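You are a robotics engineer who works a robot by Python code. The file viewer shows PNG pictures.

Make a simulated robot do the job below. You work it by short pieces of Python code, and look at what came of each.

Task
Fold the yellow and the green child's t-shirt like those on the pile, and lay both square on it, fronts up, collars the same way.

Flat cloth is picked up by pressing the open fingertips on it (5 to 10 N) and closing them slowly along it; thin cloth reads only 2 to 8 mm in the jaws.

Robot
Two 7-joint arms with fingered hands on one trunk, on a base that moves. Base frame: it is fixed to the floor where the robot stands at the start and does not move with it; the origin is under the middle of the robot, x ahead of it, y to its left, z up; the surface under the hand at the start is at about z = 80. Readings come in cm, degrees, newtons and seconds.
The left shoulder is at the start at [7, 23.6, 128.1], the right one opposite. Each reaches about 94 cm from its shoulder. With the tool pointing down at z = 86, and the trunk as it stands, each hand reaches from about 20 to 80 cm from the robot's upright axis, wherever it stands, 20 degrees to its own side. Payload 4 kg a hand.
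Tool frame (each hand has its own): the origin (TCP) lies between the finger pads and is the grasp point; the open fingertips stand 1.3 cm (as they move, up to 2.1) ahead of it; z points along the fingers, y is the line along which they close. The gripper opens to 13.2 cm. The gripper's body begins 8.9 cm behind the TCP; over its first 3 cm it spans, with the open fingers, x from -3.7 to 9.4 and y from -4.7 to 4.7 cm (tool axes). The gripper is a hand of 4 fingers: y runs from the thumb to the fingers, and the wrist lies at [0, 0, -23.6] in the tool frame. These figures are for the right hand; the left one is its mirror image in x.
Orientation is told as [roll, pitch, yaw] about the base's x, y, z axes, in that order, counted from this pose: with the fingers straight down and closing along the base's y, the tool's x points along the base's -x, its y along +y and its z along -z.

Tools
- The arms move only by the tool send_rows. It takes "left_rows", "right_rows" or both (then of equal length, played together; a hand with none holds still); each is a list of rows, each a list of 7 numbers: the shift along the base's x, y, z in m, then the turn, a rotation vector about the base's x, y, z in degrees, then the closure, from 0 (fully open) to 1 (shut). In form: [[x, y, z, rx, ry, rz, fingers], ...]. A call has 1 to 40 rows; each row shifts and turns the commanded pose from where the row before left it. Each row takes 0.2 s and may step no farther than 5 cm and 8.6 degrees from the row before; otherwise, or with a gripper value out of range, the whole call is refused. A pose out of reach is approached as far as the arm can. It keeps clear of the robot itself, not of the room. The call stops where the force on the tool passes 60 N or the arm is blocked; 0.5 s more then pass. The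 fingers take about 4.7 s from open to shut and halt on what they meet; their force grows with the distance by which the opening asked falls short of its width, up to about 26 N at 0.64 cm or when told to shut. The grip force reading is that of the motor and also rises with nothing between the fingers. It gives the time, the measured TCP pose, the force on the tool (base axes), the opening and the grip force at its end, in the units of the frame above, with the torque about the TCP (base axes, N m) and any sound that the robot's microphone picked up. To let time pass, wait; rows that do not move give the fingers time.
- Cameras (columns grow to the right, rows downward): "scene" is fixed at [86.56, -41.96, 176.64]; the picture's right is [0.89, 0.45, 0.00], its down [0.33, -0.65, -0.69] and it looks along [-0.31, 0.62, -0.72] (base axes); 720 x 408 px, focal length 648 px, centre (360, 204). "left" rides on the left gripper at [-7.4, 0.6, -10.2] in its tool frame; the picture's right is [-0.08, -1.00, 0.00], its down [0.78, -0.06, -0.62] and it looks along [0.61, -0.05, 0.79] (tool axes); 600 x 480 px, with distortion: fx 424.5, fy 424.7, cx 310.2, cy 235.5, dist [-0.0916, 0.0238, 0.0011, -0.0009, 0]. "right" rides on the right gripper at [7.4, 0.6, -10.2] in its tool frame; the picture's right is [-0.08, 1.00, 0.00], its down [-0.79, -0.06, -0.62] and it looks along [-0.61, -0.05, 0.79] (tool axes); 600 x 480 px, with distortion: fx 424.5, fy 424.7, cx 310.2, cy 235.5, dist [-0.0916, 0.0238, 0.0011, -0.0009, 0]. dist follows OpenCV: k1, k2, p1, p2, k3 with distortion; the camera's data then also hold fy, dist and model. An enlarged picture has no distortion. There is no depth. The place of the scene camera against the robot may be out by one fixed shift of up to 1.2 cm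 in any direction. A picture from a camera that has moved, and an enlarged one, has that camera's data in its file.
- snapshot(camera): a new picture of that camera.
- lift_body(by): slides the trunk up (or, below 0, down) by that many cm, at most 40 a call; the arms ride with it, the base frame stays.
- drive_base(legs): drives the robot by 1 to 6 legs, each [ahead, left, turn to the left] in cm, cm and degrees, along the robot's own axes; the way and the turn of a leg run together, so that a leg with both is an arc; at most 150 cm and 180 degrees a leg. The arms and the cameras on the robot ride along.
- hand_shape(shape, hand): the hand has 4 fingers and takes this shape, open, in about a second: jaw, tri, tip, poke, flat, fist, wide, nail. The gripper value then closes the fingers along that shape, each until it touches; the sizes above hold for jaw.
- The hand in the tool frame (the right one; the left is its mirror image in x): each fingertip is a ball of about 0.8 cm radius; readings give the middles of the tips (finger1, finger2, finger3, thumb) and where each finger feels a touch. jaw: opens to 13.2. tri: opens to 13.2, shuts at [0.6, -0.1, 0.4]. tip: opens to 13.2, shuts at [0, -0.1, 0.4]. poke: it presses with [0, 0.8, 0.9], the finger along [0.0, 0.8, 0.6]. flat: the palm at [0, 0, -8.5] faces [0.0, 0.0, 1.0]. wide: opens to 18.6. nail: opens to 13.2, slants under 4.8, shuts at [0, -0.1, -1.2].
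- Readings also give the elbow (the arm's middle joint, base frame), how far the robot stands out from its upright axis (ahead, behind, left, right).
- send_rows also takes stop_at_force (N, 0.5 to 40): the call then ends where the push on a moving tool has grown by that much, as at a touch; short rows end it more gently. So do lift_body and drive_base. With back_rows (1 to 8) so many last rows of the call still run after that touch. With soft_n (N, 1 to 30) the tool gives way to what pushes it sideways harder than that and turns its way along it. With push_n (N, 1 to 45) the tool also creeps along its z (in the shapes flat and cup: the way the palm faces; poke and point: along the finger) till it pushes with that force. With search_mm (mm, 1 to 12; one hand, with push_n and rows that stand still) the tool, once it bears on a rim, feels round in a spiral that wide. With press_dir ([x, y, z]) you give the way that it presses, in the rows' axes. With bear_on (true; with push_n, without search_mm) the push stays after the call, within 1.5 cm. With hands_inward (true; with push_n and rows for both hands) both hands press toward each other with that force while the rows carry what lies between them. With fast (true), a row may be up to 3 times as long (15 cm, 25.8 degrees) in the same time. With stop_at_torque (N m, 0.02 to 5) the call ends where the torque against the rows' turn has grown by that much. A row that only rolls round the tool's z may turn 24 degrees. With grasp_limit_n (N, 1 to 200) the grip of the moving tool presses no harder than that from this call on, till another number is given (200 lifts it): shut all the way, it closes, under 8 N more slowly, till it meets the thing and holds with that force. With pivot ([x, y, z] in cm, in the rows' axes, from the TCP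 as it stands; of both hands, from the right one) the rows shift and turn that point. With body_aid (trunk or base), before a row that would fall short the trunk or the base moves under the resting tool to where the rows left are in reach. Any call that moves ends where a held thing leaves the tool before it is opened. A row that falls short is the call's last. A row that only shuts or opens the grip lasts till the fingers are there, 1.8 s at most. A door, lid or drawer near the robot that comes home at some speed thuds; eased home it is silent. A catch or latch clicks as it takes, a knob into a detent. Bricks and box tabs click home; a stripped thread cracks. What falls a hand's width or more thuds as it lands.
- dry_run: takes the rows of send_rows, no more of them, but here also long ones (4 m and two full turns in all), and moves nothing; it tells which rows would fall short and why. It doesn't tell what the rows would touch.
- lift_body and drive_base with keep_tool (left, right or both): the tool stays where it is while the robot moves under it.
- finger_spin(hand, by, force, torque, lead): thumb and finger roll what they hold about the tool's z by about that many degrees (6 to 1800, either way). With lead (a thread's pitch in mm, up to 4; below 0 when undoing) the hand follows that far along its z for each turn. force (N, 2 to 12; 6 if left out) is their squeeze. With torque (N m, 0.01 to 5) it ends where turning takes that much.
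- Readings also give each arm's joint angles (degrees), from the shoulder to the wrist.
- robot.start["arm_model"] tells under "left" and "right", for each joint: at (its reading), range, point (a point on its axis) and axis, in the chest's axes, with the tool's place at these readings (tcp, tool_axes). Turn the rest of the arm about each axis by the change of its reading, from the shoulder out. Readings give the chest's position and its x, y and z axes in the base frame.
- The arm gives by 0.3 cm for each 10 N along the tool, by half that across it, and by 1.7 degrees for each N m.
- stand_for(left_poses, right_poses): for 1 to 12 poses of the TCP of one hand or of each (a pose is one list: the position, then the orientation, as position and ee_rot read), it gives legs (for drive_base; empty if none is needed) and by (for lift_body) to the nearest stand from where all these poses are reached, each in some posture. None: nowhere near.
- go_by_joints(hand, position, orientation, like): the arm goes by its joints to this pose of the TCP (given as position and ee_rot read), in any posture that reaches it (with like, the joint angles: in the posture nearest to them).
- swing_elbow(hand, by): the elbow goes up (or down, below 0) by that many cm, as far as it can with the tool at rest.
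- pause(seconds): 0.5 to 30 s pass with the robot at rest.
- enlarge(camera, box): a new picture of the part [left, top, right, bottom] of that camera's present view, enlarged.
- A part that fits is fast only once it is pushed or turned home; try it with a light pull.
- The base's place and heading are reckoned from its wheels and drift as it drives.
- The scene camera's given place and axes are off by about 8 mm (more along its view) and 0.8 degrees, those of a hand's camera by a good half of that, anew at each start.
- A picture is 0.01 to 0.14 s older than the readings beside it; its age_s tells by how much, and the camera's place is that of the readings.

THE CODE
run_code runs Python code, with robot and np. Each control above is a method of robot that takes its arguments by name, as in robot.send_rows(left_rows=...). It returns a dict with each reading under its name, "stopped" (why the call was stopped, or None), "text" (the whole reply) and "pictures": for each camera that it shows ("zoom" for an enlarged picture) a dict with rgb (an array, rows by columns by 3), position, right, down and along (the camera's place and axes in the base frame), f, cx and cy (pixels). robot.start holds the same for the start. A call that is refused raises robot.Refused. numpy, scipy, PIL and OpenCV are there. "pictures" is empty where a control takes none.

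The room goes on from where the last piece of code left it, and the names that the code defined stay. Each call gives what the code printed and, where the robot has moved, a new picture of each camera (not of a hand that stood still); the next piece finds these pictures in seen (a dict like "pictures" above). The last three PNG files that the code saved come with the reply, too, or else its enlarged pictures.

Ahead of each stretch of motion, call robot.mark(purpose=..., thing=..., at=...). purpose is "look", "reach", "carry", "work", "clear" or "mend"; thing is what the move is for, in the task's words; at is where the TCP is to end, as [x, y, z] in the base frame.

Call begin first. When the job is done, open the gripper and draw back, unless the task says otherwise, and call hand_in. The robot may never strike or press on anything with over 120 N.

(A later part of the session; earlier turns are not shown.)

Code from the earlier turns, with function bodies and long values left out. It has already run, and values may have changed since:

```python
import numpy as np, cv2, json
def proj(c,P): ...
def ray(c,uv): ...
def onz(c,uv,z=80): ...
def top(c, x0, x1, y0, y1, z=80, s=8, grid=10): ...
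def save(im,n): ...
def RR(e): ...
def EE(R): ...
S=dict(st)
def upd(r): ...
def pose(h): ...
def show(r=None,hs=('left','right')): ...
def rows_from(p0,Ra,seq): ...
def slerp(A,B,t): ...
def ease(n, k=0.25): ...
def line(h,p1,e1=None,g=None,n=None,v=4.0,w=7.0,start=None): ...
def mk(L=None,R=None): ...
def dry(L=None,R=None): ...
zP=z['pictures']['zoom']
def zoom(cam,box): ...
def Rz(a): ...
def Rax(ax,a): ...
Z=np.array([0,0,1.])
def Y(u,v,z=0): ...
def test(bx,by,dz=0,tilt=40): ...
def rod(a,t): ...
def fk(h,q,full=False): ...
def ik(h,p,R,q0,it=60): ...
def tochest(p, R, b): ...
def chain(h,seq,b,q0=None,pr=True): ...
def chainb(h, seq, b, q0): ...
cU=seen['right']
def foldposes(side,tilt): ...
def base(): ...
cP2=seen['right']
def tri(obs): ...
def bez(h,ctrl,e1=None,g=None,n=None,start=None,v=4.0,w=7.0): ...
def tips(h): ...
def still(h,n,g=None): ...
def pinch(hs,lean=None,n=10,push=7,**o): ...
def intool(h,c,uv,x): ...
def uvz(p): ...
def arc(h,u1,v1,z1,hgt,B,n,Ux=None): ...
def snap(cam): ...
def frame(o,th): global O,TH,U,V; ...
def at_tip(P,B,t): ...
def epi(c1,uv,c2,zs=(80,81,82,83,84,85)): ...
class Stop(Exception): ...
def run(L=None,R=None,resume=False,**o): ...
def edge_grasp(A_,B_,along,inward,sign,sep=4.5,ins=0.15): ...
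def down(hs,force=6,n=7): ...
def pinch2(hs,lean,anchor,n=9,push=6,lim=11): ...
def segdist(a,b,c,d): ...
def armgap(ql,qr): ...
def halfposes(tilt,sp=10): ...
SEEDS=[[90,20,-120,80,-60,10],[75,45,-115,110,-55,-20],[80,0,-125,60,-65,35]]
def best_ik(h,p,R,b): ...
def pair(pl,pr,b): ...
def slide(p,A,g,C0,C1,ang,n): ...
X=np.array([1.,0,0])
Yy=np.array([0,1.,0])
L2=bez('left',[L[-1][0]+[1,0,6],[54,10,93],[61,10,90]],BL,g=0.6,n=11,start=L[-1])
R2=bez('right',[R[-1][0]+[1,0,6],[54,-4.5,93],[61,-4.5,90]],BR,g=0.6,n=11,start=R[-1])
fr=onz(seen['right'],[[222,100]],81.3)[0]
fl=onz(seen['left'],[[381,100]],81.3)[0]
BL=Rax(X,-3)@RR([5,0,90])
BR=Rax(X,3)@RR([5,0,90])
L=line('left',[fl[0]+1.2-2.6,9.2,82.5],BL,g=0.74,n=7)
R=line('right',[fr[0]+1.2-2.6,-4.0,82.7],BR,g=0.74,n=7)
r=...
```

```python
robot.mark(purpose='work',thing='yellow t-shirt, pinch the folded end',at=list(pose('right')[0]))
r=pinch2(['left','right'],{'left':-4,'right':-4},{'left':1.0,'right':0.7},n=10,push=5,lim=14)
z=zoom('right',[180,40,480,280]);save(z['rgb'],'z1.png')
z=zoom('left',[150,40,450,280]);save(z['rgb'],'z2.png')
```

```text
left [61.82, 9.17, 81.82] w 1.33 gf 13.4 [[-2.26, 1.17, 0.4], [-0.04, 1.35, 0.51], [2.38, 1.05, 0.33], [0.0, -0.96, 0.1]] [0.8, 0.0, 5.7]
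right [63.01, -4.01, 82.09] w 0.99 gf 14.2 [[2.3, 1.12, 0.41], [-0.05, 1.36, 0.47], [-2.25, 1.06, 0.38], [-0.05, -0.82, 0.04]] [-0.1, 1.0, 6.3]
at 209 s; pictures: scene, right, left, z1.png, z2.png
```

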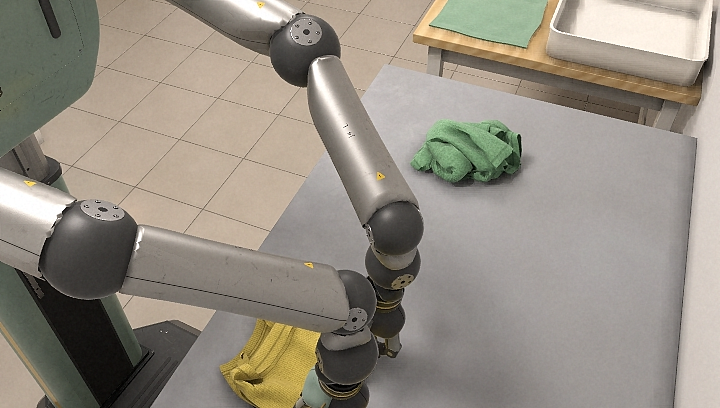

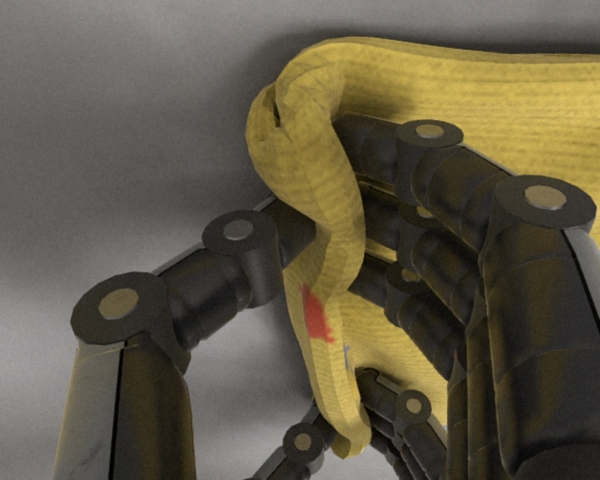

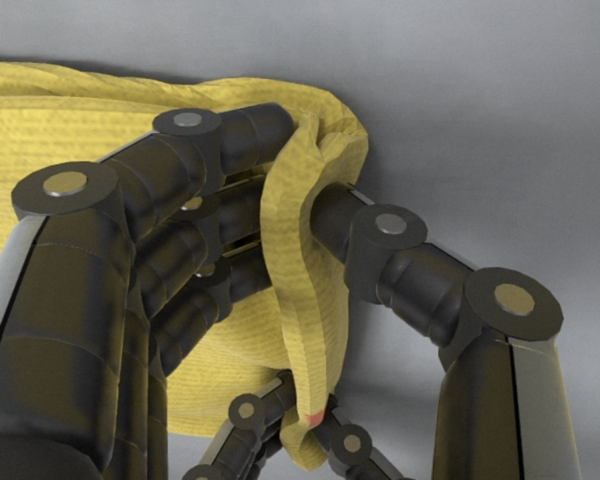

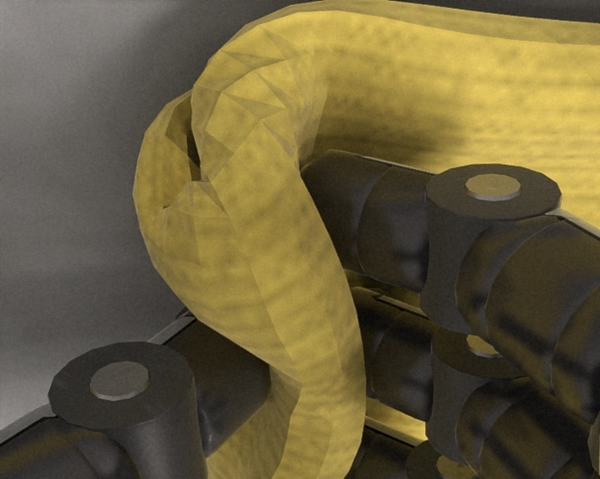

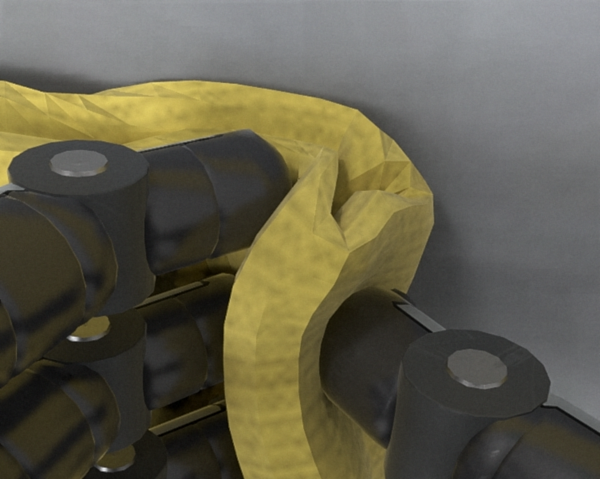

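```python
pp=[[140,78],[516,206],[373,441],[56,338],[517,279],[437,400]]
for z in(83.5,84.3): print(z,onz(zP,pp,z)[:,:2].round(1).tolist())
print('near-left corner',tri([(zP,[140,80]),(cP2,[188,70])]))
BL=Rax(Yy,-22)@Rax(X,-5)@RR([0,0,90]);BR=Rax(Yy,-22)@Rax(X,5)@RR([0,0,90])
pl,_=pose('left');pr,_=pose('right')
L=bez('left',[pl+[0,0,8],pl+[-5,0,18],pl+[-5,0,28]],BL,n=13);R=bez('right',[pr+[0,0,8],pr+[-5.6,0,18],pr+[-5.6,0,27.9]],BR,n=13)
r=dry(L,R)
if 'every row' in r['text']:
    robot.mark(purpose='carry',thing='yellow t-shirt, to the pile',at=[47,-47,87])
    r=run(L,R);show(r)
    z=zoom('scene',[200,200,440,408]);save(z['rgb'],'z1.png')
```

```text
83.5 [[47.9, -32.7], [68.9, -34.6], [66.6, -54.3], [45.5, -51.0], [70.8, -39.3], [69.5, -49.6]]
84.3 [[48.0, -32.3], [68.6, -34.2], [66.4, -53.5], [45.6, -50.3], [70.5, -38.7], [69.2, -48.9]]
near-left corner (array([ 47.93, -32.81,  83.51]), [array([0.3, 0.1]), array([ 0. , -0.2])])
every row is in reach
left fingertips at the last pose, as now bent (base frame): [[55.7, 11.5, 108.6], [55.5, 9.2, 108.6], [55.7, 6.9, 109.1], [57.6, 9.2, 109.9]]
right fingertips at the last pose, as now bent (base frame): [[56.5, -6.3, 108.9], [56.2, -4.0, 108.8], [56.5, -1.7, 109.3], [58.1, -4.1, 110.0]]
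left p [56.66, 9.27, 109.63] e [-21.7, 4.6, 88.5] F [-0.2, -0.8, -0.5] w 1.02 gf 14.0 q [109.8, 31.3, -105.6, 119.9, -71.3, -9.5, -3.1] elb [40.19, 39.0, 144.81]
right p [57.36, -4.1, 109.88] e [-22.0, -5.0, 91.9] F [0.7, 0.7, 0.7] w 0.88 gf 13.3 q [109.5, 23.1, -104.8, 115.0, -71.3, -8.9, 0.7] elb [42.3, -34.41, 145.3]
t 212.6 base [3.63, -0.15, 0.2] chest [4.2, -0.07, 134.96]
at 213 s; pictures: scene, right, left, z1.png
```

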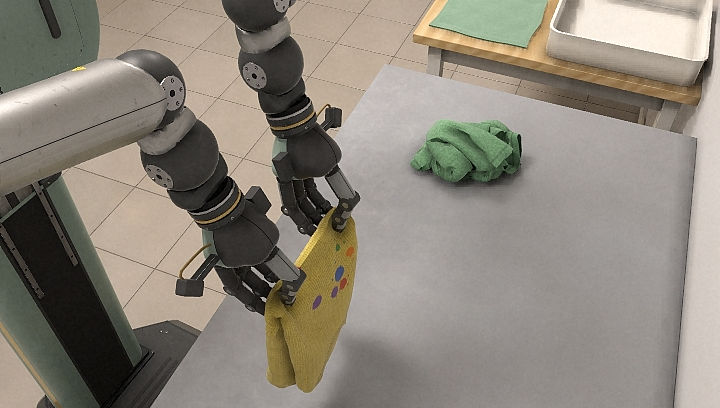

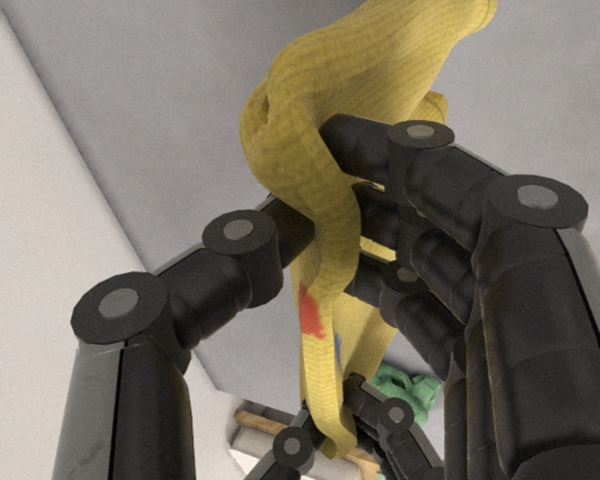

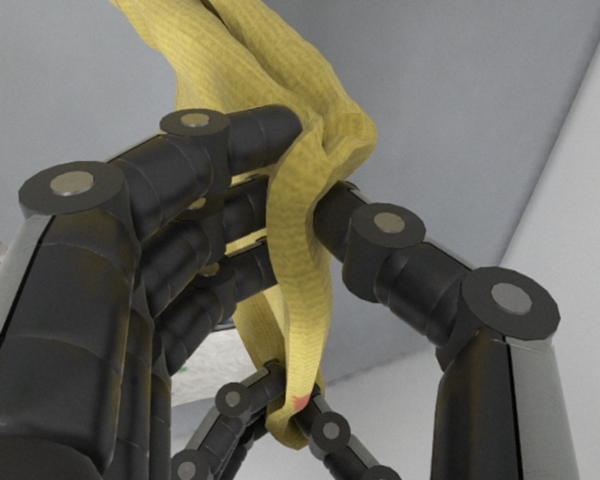

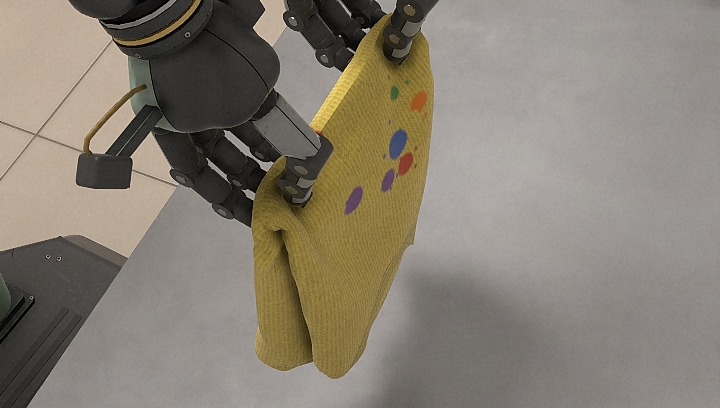

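```python
r=upd(robot.drive_base(legs=[[3,-26,-7]]));show(r)
cl=snap('left');cr=snap('right')
save(top(cl,35,85,-65,-15,z=83.7,s=12,grid=5),'t1.png');save(top(cr,35,85,-65,-15,z=83.7,s=12,grid=5),'t2.png')
```

```text
left p [59.06, -23.74, 109.63] e [-21.7, 4.5, 81.3] F [-0.4, -0.7, -0.1] w 1.02 gf 14.1 q [109.8, 31.2, -105.6, 119.8, -71.3, -9.5, -3.2] elb [46.4, 8.0, 144.81]
right p [58.03, -37.06, 109.76] e [-22.0, -5.1, 84.7] F [0.7, 0.6, 0.6] w 0.88 gf 13.8 q [109.4, 23.1, -104.9, 114.9, -71.2, -9.0, 0.7] elb [39.41, -65.0, 145.19]
t 218.6 base [5.34, -26.24, -6.7] chest [5.78, -26.5, 134.96]
at 219 s; pictures: scene, right, left, t1.png, t2.png
```

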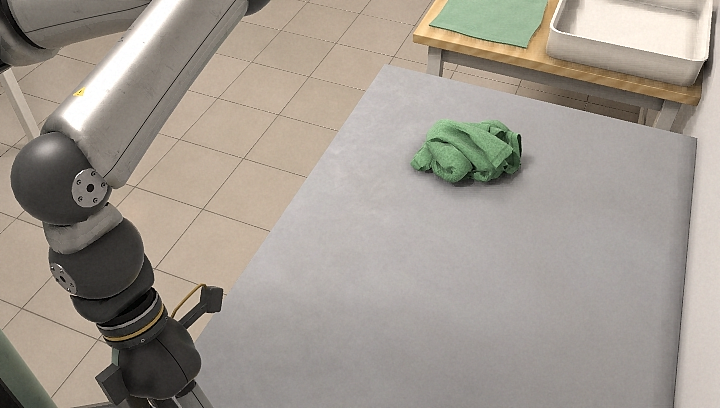

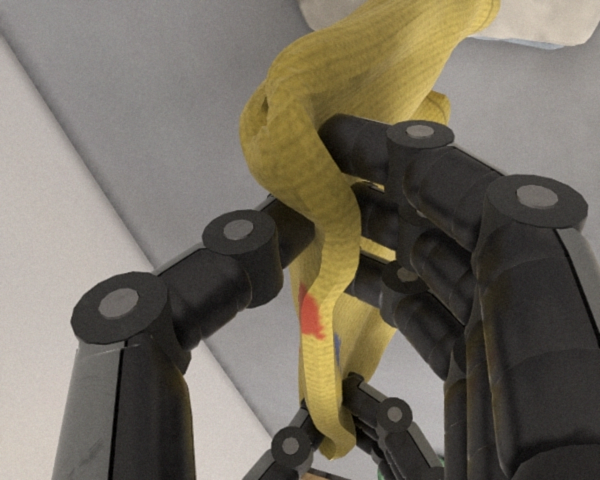

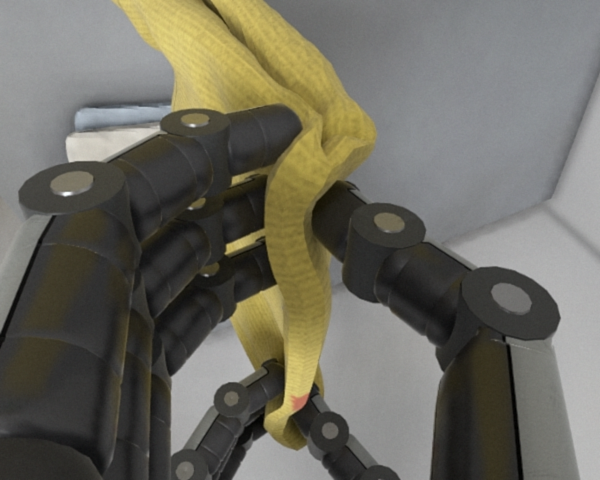

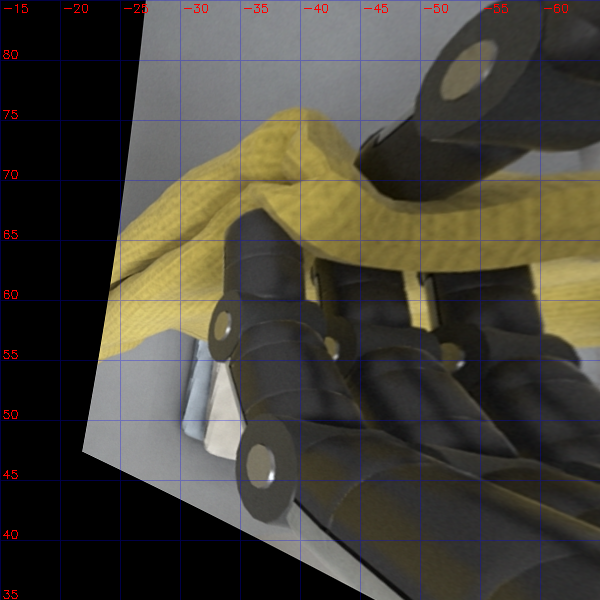

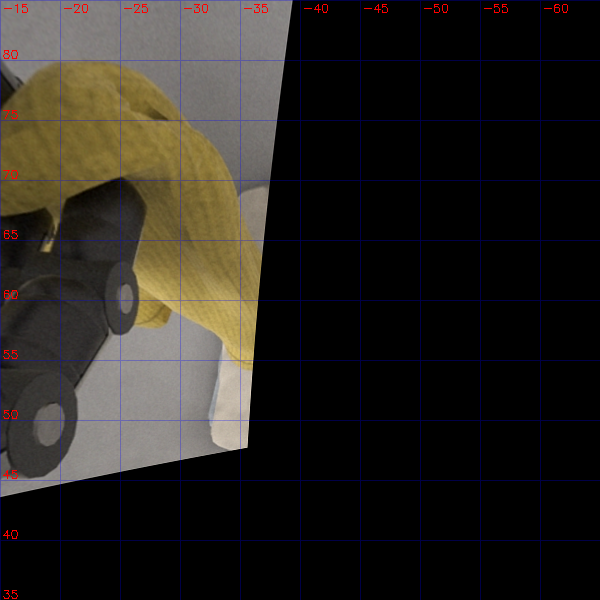

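```python
PO=np.array([46.0,-41.5,0]);PA=-7.0;PU=Rz(PA)@X;PV=Rz(PA)@Yy
def PP(a,b,z): return PO+a*PU+b*PV+z*Z
def PB(t,s): return Rz(PA)@Rax(Yy,-t)@Rax(X,s)@RR([0,0,90])
def lay(h,b,s,dz=0,aend=2.0):
    q=bez(h,[PP(24,b,111+dz),PP(30,b,110.5+dz),PP(29.5,b,106+dz)],PB(32,s),n=11)
    q2=bez(h,[PP(22,b,101.5+dz),PP(10,b,90.5+dz),PP(aend+2.5,b,87.6+dz)],PB(42,s),n=16,start=q[-1])
    return q,q2
La,Lb=lay('left',6.9,-5);Ra,Rb=lay('right',-6.5,5,0.15)
r=dry(La+Lb,Ra+Rb)
for h,s in(('left',La+Lb),('right',Ra+Rb)):
    o=chain(h,s[::3],base());print([np.round(Rz(base()[2])@fk(h,q,True)[2][3]+[*base()[:2],135])[1] for e,m,q in o])
```

```text
every row is in reach
left fingertips at the last pose, as now bent (base frame): [[51.2, -32.7, 86.5], [50.7, -35.0, 86.4], [50.4, -37.2, 86.8], [52.1, -35.1, 88.2]]
right fingertips at the last pose, as now bent (base frame): [[49.1, -50.5, 86.7], [49.0, -48.1, 86.5], [49.4, -45.9, 87.0], [50.3, -48.3, 88.2]]
l (5.34, -26.24, -6.7, 134.96)  18j5  19j5  19j5  21j5  21j5  20j5  19j5  16j5  25j5
[np.float64(6.0), np.float64(1.0), np.float64(-5.0), np.float64(-8.0), np.float64(-7.0), np.float64(-5.0), np.float64(-4.0), np.float64(-4.0), np.float64(-0.0)]
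r (5.34, -26.24, -6.7, 134.96)  19j5  19j5  20j5  23j5  24j5  26j5  30j5  24j4  20j4
[np.float64(-65.0), np.float64(-69.0), np.float64(-72.0), np.float64(-72.0), np.float64(-73.0), np.float64(-75.0), np.float64(-77.0), np.float64(-79.0), np.float64(-79.0)]
at 219 s; pictures: scene
```

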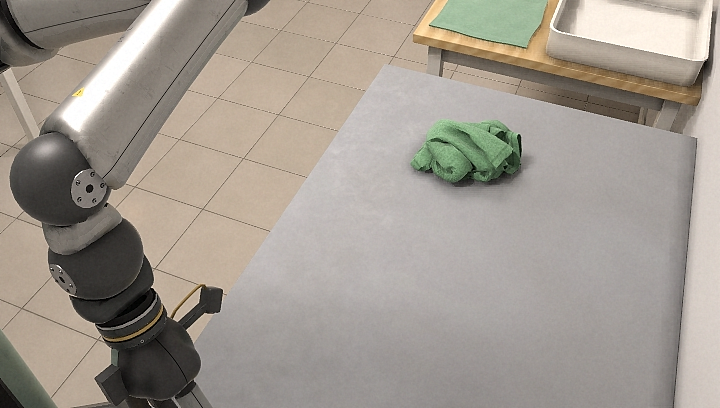

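```python
print('baseboard',onz(cU,[[81,10],[83,155]],0))
La,Lb=lay('left',6.9,-7);Ra,Rb=lay('right',-6.5,2,0.15)
def chunks(L,R,k=5,lim=-72.5,**o):
    n=max(len(L),len(R))
    for i in range(0,n,k):
        r=run(L[i:i+k],R[i:i+k],**o);print(i,S['right_elbow'],S['right_joint angles'])
        if S['right_elbow'][1]<lim: print('elbow near wall');return i+k
    return n
r=dry(La+Lb,Ra+Rb)
if 'every row' in r['text']:
    i=chunks(La,Ra,6);show()
```

```text
baseboard [[ 10.65 -76.59   0.  ]
 [ 45.14 -74.46   0.  ]]
every row is in reach
left fingertips at the last pose, as now bent (base frame): [[51.3, -32.7, 86.4], [50.6, -35.0, 86.4], [50.3, -37.2, 86.8], [52.1, -35.1, 88.2]]
right fingertips at the last pose, as now bent (base frame): [[49.1, -50.5, 86.8], [49.0, -48.2, 86.5], [49.5, -45.9, 86.9], [50.3, -48.4, 88.2]]
0 [36.9, -69.79, 144.21] [109.2, 32.1, -109.5, 103.7, -64.9, -11.6, -20.5]
STOPPED stopped in row 5 (right hand): the arm was blocked (forearm on something outside); the commanded pose is now the measured one
STOPPED stopped in row 5 (right hand): the arm was blocked (forearm on something outside); the commanded pose is now the measured one
left p [74.73, -37.51, 108.78] e [-30.7, 5.7, 79.6] F [-0.1, 0.3, -0.1] w 0.88 gf 14.2 q [103.0, 5.0, -108.7, 75.1, -60.1, -9.9, -21.2] elb [48.99, -7.7, 141.89]
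right p [73.29, -50.33, 109.44] e [-30.9, -2.7, 84.5] F [1.0, -0.3, 1.0] w 0.85 gf 13.8 q [106.0, 33.8, -111.4, 92.2, -57.4, -11.6, -32.8] elb [36.8, -70.8, 142.3]
t 223.3 base [5.32, -26.23, -6.7] chest [5.88, -24.81, 134.98]
Traceback (most recent call last):
  File "code79", line 12, in <module>
    i=chunks(La,Ra,6);show()
  File "code79", line 7, in chunks
    r=run(L[i:i+k],R[i:i+k],**o);print(i,S['right_elbow'],S['right_joint angles'])
  File "code44", line 18, in run
    if not(resume and 'left the tool' in r['stopped']): show(r);raise Stop(r['stopped'])
                                                                ^^^^^^^^^^^^^^^^^^^^^^^^
Stop: stopped in row 5 (right hand): the arm was blocked (forearm on something outside); the commanded pose is now the measured one
at 223 s; hardest press of base, trunk or arm so far: 51 N; pictures: scene, right, left
```

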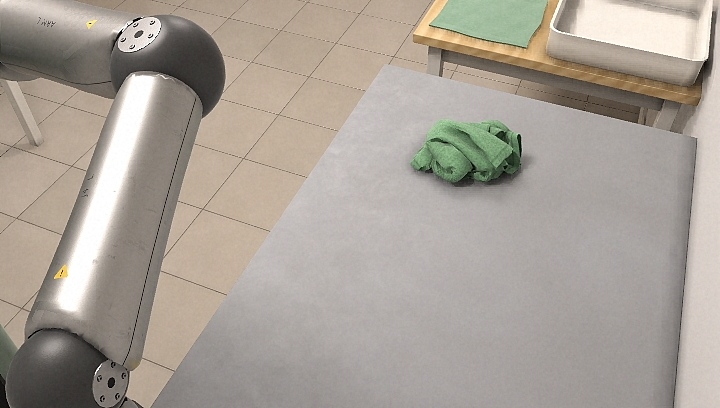

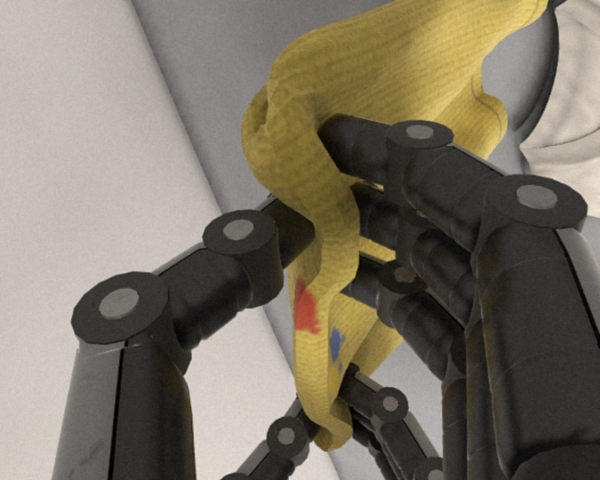

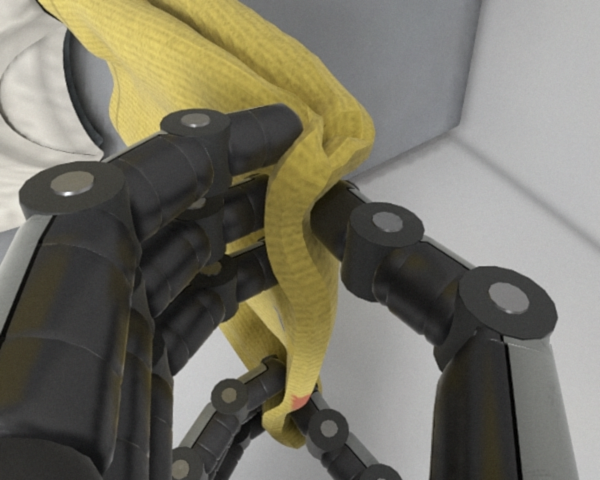

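```python
robot.mark(purpose='mend',thing='right elbow, off the side wall',at=list(pose('right')[0]))
r=upd(robot.swing_elbow(hand='right',by=8));print(r['text'])
```

```text
clock: 224.2
left_position: [74.6, -37.69, 108.87]
left_ee_rot: [-30.8, 5.5, 79.5]
left_force: [0.0, 0.3, 0.3]
left_moment: [-0.03, 0.08, -0.02]
left_grip_width: 0.88
left_grip_force: 13.5
left_shape: jaw
left_fingertips: [[-2.33, 0.97, 0.35], [-0.01, 1.31, 0.51], [2.27, 0.88, 0.39], [-0.02, -0.99, 0.19]]
left_joint angles: [103.0, 5.3, -108.7, 75.1, -60.1, -9.8, -21.4]
left_elbow: [48.99, -7.61, 141.81]
right_position: [73.15, -50.23, 109.43]
right_ee_rot: [-30.9, -2.9, 84.3]
right_force: [0.9, -0.5, 0.9]
right_moment: [0.07, 0.23, 0.05]
right_grip_width: 0.85
right_grip_force: 14.4
right_shape: jaw
right_fingertips: [[2.35, 0.77, 0.44], [-0.05, 1.36, 0.47], [-2.32, 0.87, 0.36], [-0.05, -0.82, 0.04]]
right_joint angles: [106.1, 32.9, -111.6, 91.8, -57.5, -11.5, -32.2]
right_elbow: [37.0, -70.39, 142.41]
right hand out of reach, approached as far as the arm can: row 1
the right forearm leant on something, up to 55 N
trunk travel left (down, up): [-82.9, 11.1]
robot x, y, heading: [5.31, -26.23, -6.7]
stands out: [74.0, 29.0, 32.0, 47.0]
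chest position: [5.59, -25.19, 134.96]
chest axes: [[0.9927, -0.1202, -0.0015], [0.1202, 0.9927, -0.0085], [0.0025, 0.0083, 1.0]]
hardest press of base, trunk or arm so far: 53 N
stops so far: 2
stopped (right hand): the arm was blocked (forearm on something outside); the commanded pose is now the measured one
at 224 s; hardest press of base, trunk or arm so far: 53 N; pictures: scene
```

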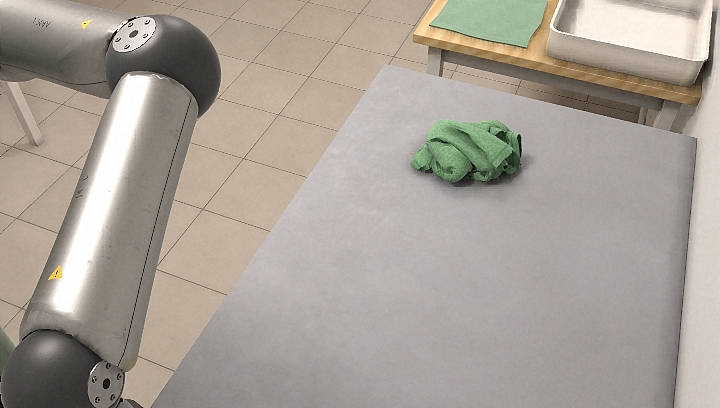

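```python
r=upd(robot.drive_base(legs=[[-1.5,12,0]]));print(r['text'])
```

```text
clock: 227.2
left_position: [74.68, -25.78, 108.76]
left_ee_rot: [-30.7, 5.4, 79.7]
left_force: [-0.6, -0.1, -0.1]
left_moment: [0.0, -0.02, 0.0]
left_grip_width: 0.88
left_grip_force: 13.9
left_shape: jaw
left_fingertips: [[-2.33, 0.97, 0.35], [-0.01, 1.31, 0.51], [2.27, 0.88, 0.39], [-0.02, -0.99, 0.19]]
left_joint angles: [103.1, 6.2, -108.6, 76.2, -59.9, -10.1, -21.2]
left_elbow: [48.89, 5.21, 141.91]
right_position: [73.19, -38.59, 109.17]
right_ee_rot: [-30.8, -3.2, 84.6]
right_force: [1.0, -0.1, 0.8]
right_moment: [0.05, 0.22, 0.05]
right_grip_width: 0.85
right_grip_force: 14.0
right_shape: jaw
right_fingertips: [[2.35, 0.77, 0.44], [-0.05, 1.36, 0.47], [-2.32, 0.87, 0.36], [-0.05, -0.82, 0.04]]
right_joint angles: [106.1, 32.9, -111.6, 92.2, -57.6, -11.6, -32.0]
right_elbow: [37.1, -58.09, 142.41]
the right forearm leant on something, up to 41 N
trunk travel left (down, up): [-82.9, 11.1]
robot x, y, heading: [5.18, -14.0, -6.8]
stands out: [74.0, 29.0, 32.0, 48.0]
chest position: [5.77, -14.06, 134.95]
chest axes: [[0.993, -0.1181, -0.0042], [0.1181, 0.993, -0.0007], [0.0043, 0.0002, 1.0]]
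hardest press of base, trunk or arm so far: 53 N
stops so far: 2
at 227 s; hardest press of base, trunk or arm so far: 53 N; pictures: scene, right, left
```

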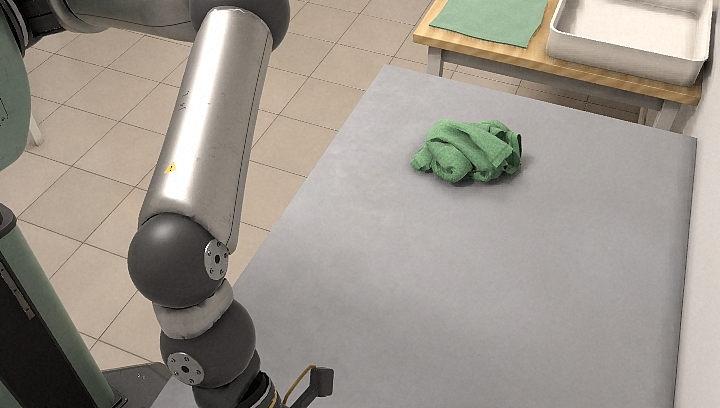

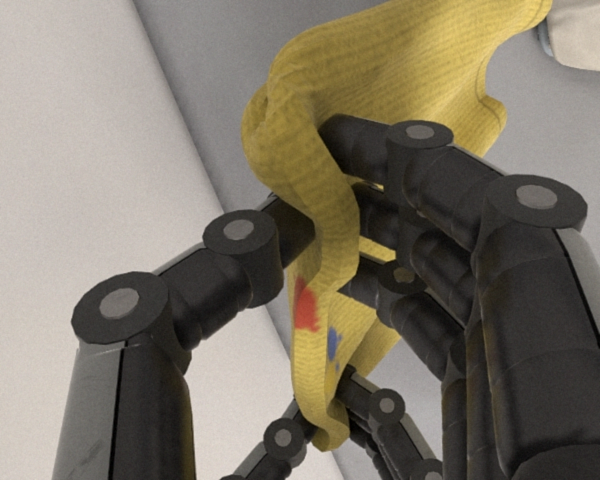

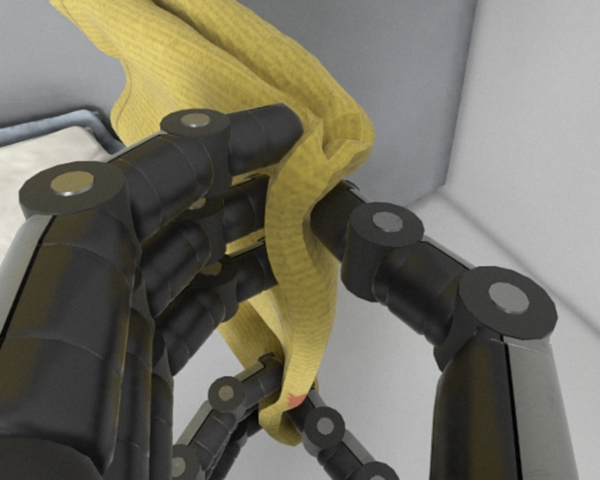

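```python
def wall_clear(b,p,R):
    # worst-case elbow over all postures that reach the pose; >0 means clear
    worst=99
    for s in SEEDS+[[60,60,-100,110,-40,-30],[100,50,-130,100,-50,-20],[40,40,-90,110,0,-60]]:
        for j7 in(-60,0):
            q,e,mg,el=ik('right',*tochest(p,R,b),s+[j7],it=40)
            if e<.3:
                P=fk('right',q,True)[2];W=(Rz(b[2])@P.T).T+[b[0],b[1],b[3]]
                sh,wr,el=W[1],W[4],W[3];d=(wr-sh)/np.linalg.norm(wr-sh);c=sh+d*((el-sh)@d);rad=np.linalg.norm(el-c)
                o=-Yy-d*(-Yy@d);o/=np.linalg.norm(o);e_=c+rad*o
                worst=min(worst,e_[1]-(-69.5+(e_[0]-37)*0.075))
    return round(worst,1)
def emu(seq,b):
    c=base();return [(Rz(c[2]-b[2])@(p-[b[0],b[1],0])+[c[0],c[1],0],Rz(c[2]-b[2])@A,g) for p,A,g in seq]
def lay2(b,s,dz=0,aend=2.0):
    s0=(PP(29.5,b,106+dz),PB(32,s),1.0)
    return [(PP(29.5,b,109+dz),PB(32,s),1.0),s0]+bez('left',[PP(22,b,101.5+dz),PP(10,b,90.5+dz),PP(aend,b,86.3+dz)],PB(42,s),n=16,start=s0)
for b in [(7.4,-12.5,-20,135),(8,-10,-22,135),(8,-8,-25,135)]:
    Lq=lay2(6.9,-6);Rq=lay2(-6.5,3)
    print(b,[wall_clear(b,*s[:2]) for s in Rq[1::4]])
    r=robot.dry_run(**mk(emu(Lq,b),emu(Rq,b))[0]);print(r['text'].split('left fingertips')[0])
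```

```text
(7.4, -12.5, -20, 135) [np.float64(8.8), np.float64(5.3), np.float64(2.7), np.float64(1.5), np.float64(1.5)]
every row is in reach

(8, -10, -22, 135) [np.float64(11.1), np.float64(7.4), np.float64(4.8), np.float64(3.8), np.float64(3.7)]
every row is in reach

(8, -8, -25, 135) [np.float64(14.0), np.float64(9.9), np.float64(7.1), np.float64(6.0), np.float64(5.8)]
every row is in reach
at 229 s; hardest press of base, trunk or arm so far: 53 N; pictures: scene
```

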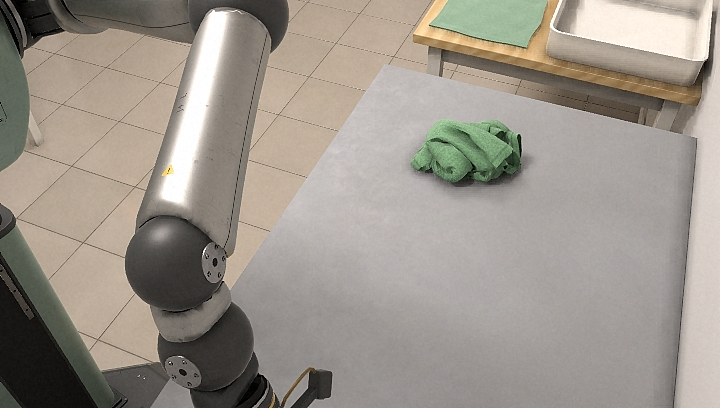

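```python
robot.mark(purpose='carry',thing='yellow t-shirt, onto the pile',at=list(PP(2,-6.5,86.3)))
r=upd(robot.drive_base(legs=[[1.0,6.5,-18]]));show(r)
cl0=snap('left');cr0=snap('right')
La=bez('left',[PP(28,6.9,110),PP(29.5,6.9,107.5)],PB(32,-6),n=7);Ra=bez('right',[PP(28,-6.5,110),PP(29.5,-6.5,107.6)],PB(32,3),n=7)
r=dry(La,Ra);print([wall_clear(base(),*s[:2]) for s in Ra[::3]])
if 'every row' in r['text']:
    r=run(La,Ra);show(r)
    cl=snap('left');cr=snap('right')
    save(top(cl,35,85,-65,-15,z=83.7,s=12,grid=5),'t1.png');save(top(cr,35,85,-65,-15,z=83.7,s=12,grid=5),'t2.png')
```

```text
left p [69.9, -41.58, 108.71] e [-30.6, 5.3, 61.0] F [0.3, 0.1, 0.0] w 0.78 gf 14.1 q [103.1, 6.2, -108.6, 76.2, -59.9, -10.1, -21.2] elb [55.5, -3.82, 141.9]
right p [64.38, -53.19, 109.09] e [-30.7, -3.3, 66.0] F [0.7, -0.4, 0.7] w 0.58 gf 14.3 q [106.1, 33.0, -111.6, 92.3, -57.6, -11.6, -32.0] elb [23.9, -60.01, 142.4]
t 231.0 base [7.9, -7.99, -25.7] chest [8.37, -8.43, 134.95]
every row is in reach
left fingertips at the last pose, as now bent (base frame): [[76.2, -35.5, 106.5], [75.6, -37.8, 106.3], [75.4, -40.0, 106.9], [77.2, -37.9, 107.8]]
right fingertips at the last pose, as now bent (base frame): [[73.9, -53.7, 106.8], [73.7, -51.3, 106.4], [74.4, -49.1, 107.2], [75.3, -51.6, 107.9]]
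[np.float64(9.9), np.float64(12.0), np.float64(14.4)]
left p [76.33, -37.84, 107.45] e [-32.3, 5.2, 79.8] F [-0.3, -1.9, -0.5] w 0.78 gf 14.1 q [100.5, 4.1, -109.9, 66.0, -65.1, -13.7, -10.9] elb [55.2, -5.02, 140.3]
right p [74.56, -51.45, 107.66] e [-32.3, -2.6, 84.5] F [0.9, 1.3, 1.1] w 0.58 gf 13.5 q [100.8, 20.9, -113.1, 67.0, -46.1, 2.7, -58.0] elb [29.8, -55.3, 140.0]
t 234.4 base [7.9, -7.98, -25.7] chest [8.44, -8.38, 134.98]
at 235 s; hardest press of base, trunk or arm so far: 53 N; pictures: scene, right, left, t1.png, t2.png
```

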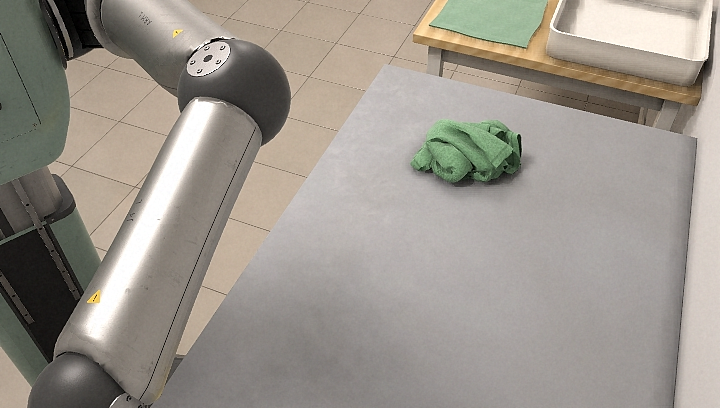

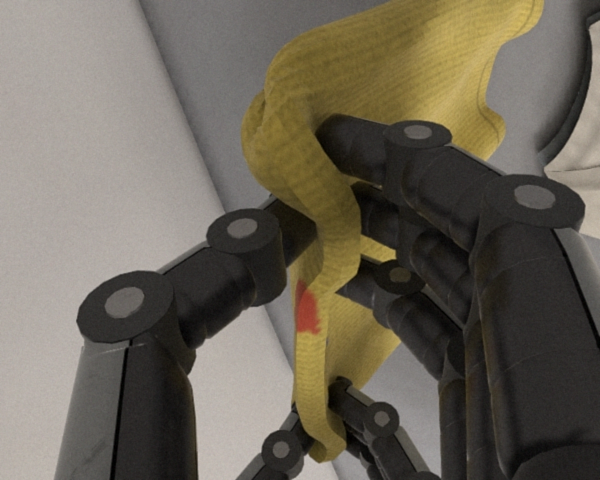

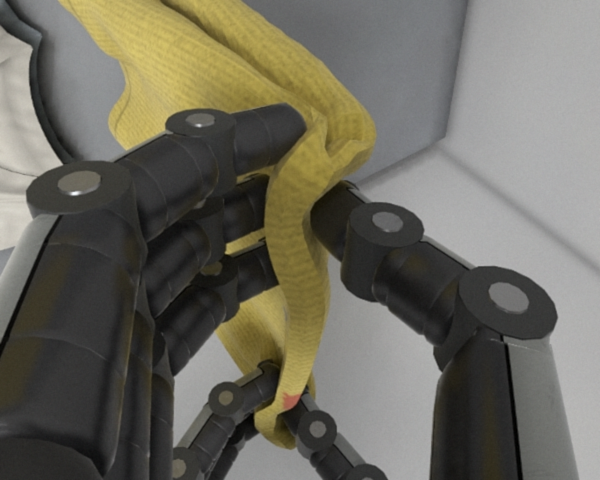

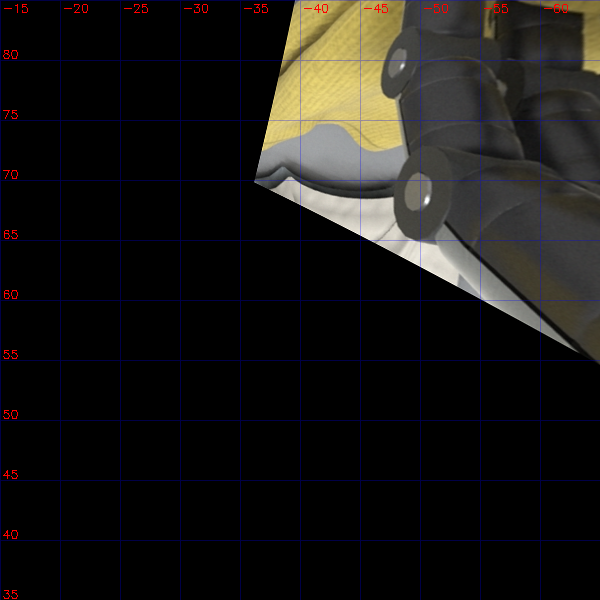

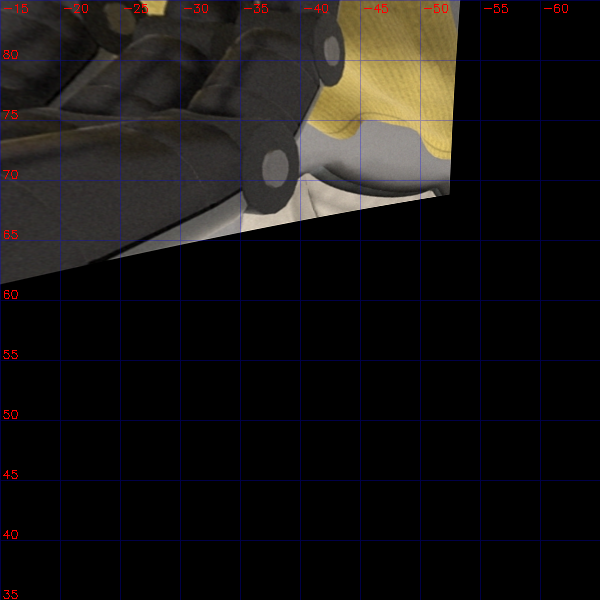

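```python
Lb=bez('left',[PP(28,6.9,103.5),PP(14,6.9,93),PP(4.2,6.9,87.4)],PB(42,-6),n=17);Rb=bez('right',[PP(28,-6.5,103.6),PP(14,-6.5,93.1),PP(4.2,-6.5,87.5)],PB(42,3),n=17)
r=dry(Lb,Rb);print([wall_clear(base(),*s[:2]) for s in Rb[::4]])
if 'every row' in r['text']:
    r=run(Lb,Rb);show(r)
```

```text
every row is in reach
left fingertips at the last pose, as now bent (base frame): [[51.1, -32.9, 86.4], [50.5, -35.1, 86.1], [50.2, -37.4, 86.7], [51.9, -35.2, 87.9]]
right fingertips at the last pose, as now bent (base frame): [[48.8, -50.7, 86.6], [48.7, -48.4, 86.1], [49.3, -46.2, 87.0], [50.1, -48.6, 87.9]]
[np.float64(13.9), np.float64(10.2), np.float64(7.6), np.float64(6.3), np.float64(6.0)]
left p [51.06, -35.18, 87.42] e [-41.7, 4.3, 79.2] F [0.3, -0.6, 0.4] w 0.78 gf 14.2 q [77.6, -13.1, -120.8, 86.1, -81.3, -48.9, 36.8] elb [48.81, -13.11, 126.2]
right p [49.26, -48.51, 87.49] e [-41.7, -2.1, 84.8] F [1.1, -0.4, 1.4] w 0.58 gf 13.9 q [75.7, 54.4, -122.3, 112.9, -4.5, -37.2, -81.7] elb [11.8, -65.6, 127.7]
t 239.9 base [7.9, -7.98, -25.7] chest [8.18, -8.46, 134.88]
at 240 s; hardest press of base, trunk or arm so far: 53 N; pictures: scene, right, left
```

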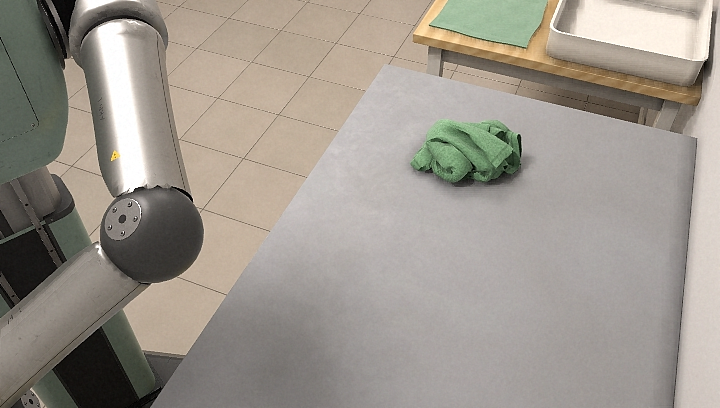

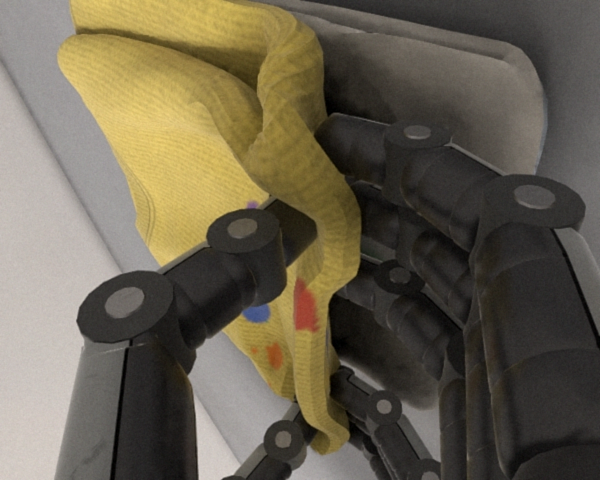

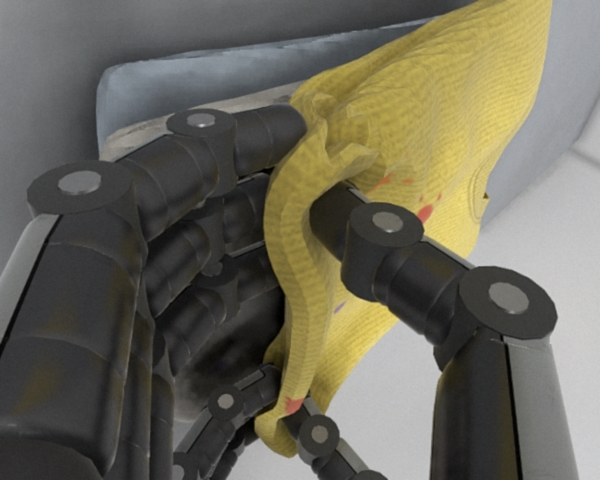

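```python
def ab(P): d=np.atleast_2d(P)-PO;return np.c_[d@PU,d@PV,d[:,2]].round(1).tolist()
cr=seen['right'];cl=seen['left']
print('R pile',ab(onz(cr,[[300,3],[500,42],[545,110],[400,22]],83)))
for z in(84.5,85.5,86.5):
    print(z,'R pack',ab(onz(cr,[[255,2],[322,62],[70,35],[60,60],[137,225]],z)))
    print(z,'L pack',ab(onz(cl,[[295,92],[400,40],[470,3],[548,3],[488,195]],z)))
print('L pile top',ab(onz(cl,[[108,135],[280,88]],83.5)),'blue',ab(onz(cl,[[105,70],[330,35]],81)))
for a,b in (([303,310],[292,405]),([275,355],[382,182])):
    P,e=tri([(cr,a),(cl,b)]);print(ab(P),e)
```

```text
R pile [[8.0, -11.2, 83.0], [1.1, -10.9, 83.0], [-0.4, -9.4, 83.0], [4.1, -11.0, 83.0]]
84.5 R pack [[8.6, -11.5, 84.5], [5.9, -10.0, 84.5], [26.0, -8.7, 84.5], [29.7, -6.7, 84.5], [28.3, 7.4, 84.5]]
84.5 L pack [[5.8, 9.4, 84.5], [10.8, 10.3, 84.5], [15.0, 11.1, 84.5], [23.4, 10.4, 84.5], [27.1, -4.5, 84.5]]
85.5 R pack [[7.5, -11.8, 85.5], [5.0, -10.4, 85.5], [23.1, -9.3, 85.5], [26.4, -7.4, 85.5], [25.2, 5.2, 85.5]]
85.5 L pack [[4.9, 10.0, 85.5], [9.4, 10.8, 85.5], [13.2, 11.6, 85.5], [20.7, 10.9, 85.5], [24.0, -2.5, 85.5]]
86.5 R pack [[6.3, -12.1, 86.5], [4.1, -10.9, 86.5], [20.2, -9.9, 86.5], [23.1, -8.2, 86.5], [22.0, 3.0, 86.5]]
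86.5 L pack [[4.1, 10.7, 86.5], [8.0, 11.3, 86.5], [11.4, 12.0, 86.5], [17.9, 11.4, 86.5], [20.9, -0.4, 86.5]]
L pile top [[0.2, 9.3, 83.5], [6.0, 9.1, 83.5]] blue [[1.3, 9.9, 81.0], [10.6, 9.4, 81.0]]
[[3.7, -3.5, 88.3]] [array([ 7.6, -0.9]), array([5.4, 0.8])]
[[8.7, 5.9, 86.6]] [array([ 1.5, -0.3]), array([2.1, 0.5])]
at 240 s; hardest press of base, trunk or arm so far: 53 N; pictures: none, as the robot has not moved
```

```python
L=line('left',PP(1.6,6.8,86.5),n=3);R=line('right',PP(1.6,-6.6,86.6),n=3)
L1=line('left',PP(1.4,6.8,87.1),g=0.74,n=7,start=L[-1]);R1=line('right',PP(1.4,-6.6,87.2),g=0.74,n=7,start=R[-1])
L2=line('left',PP(-2.5,6.8,89.5),PB(36,-6),g=.7,n=4,start=L1[-1]);R2=line('right',PP(-2.5,-6.6,89.6),PB(36,3),g=.7,n=4,start=R1[-1])
L3=bez('left',[PP(-1,9,97),PP(10,17,99)],PB(0,-3),g=0.2,n=12,start=L2[-1]);R3=bez('right',[PP(-1,-6.6,97),PP(10,-7,102)],PB(0,0),g=0.2,n=12,start=R2[-1])
r=dry(L+L1+L2+L3,R+R1+R2+R3);print([wall_clear(base(),*s[:2]) for s in (R+R2+R3)[::3]])
```

```text
every row is in reach
left fingertips at the last pose, as now bent (base frame): [[57.5, -23.5, 98.5], [56.7, -25.7, 98.4], [56.8, -28.0, 98.8], [58.9, -25.9, 98.8]]
right fingertips at the last pose, as now bent (base frame): [[54.1, -51.9, 101.6], [53.8, -49.5, 101.4], [54.8, -47.3, 101.7], [56.0, -49.8, 101.8]]
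[np.float64(5.9), np.float64(5.5), np.float64(5.0), np.float64(5.1), np.float64(6.1), np.float64(8.8), np.float64(12.3)]
at 243 s; hardest press of base, trunk or arm so far: 53 N; pictures: scene
```

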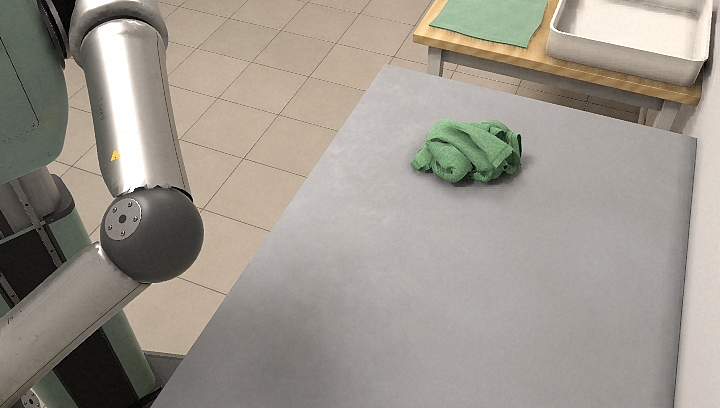

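```python
r=run(L,R)
robot.mark(purpose='clear',thing='yellow t-shirt, let go on the pile',at=list(R3[-1][0]))
r=run(L1+L2+L3,R1+R2+R3,resume=True);show(r)
cl=snap('left');cr=snap('right')
save(top(cl,35,85,-65,-15,z=86,s=12,grid=5),'t1.png')
```

```text
left p [58.09, -25.83, 99.05] e [-0.3, 3.2, 82.6] F [-0.5, 0.3, 0.4] w 9.72 gf 0.0 q [102.5, 17.3, -115.8, 96.3, -63.6, 8.6, 6.7] elb [57.81, 2.69, 140.9]
right p [55.04, -49.64, 102.05] e [-0.1, -0.2, 83.1] F [0.2, 0.2, 0.3] w 9.59 gf 0.0 q [103.1, 24.9, -115.1, 81.5, -72.1, 14.4, -52.1] elb [27.9, -57.0, 141.01]
t 249.6 base [7.9, -7.98, -25.7] chest [8.36, -8.37, 134.91]
at 250 s; hardest press of base, trunk or arm so far: 53 N; pictures: scene, right, left, t1.png
```

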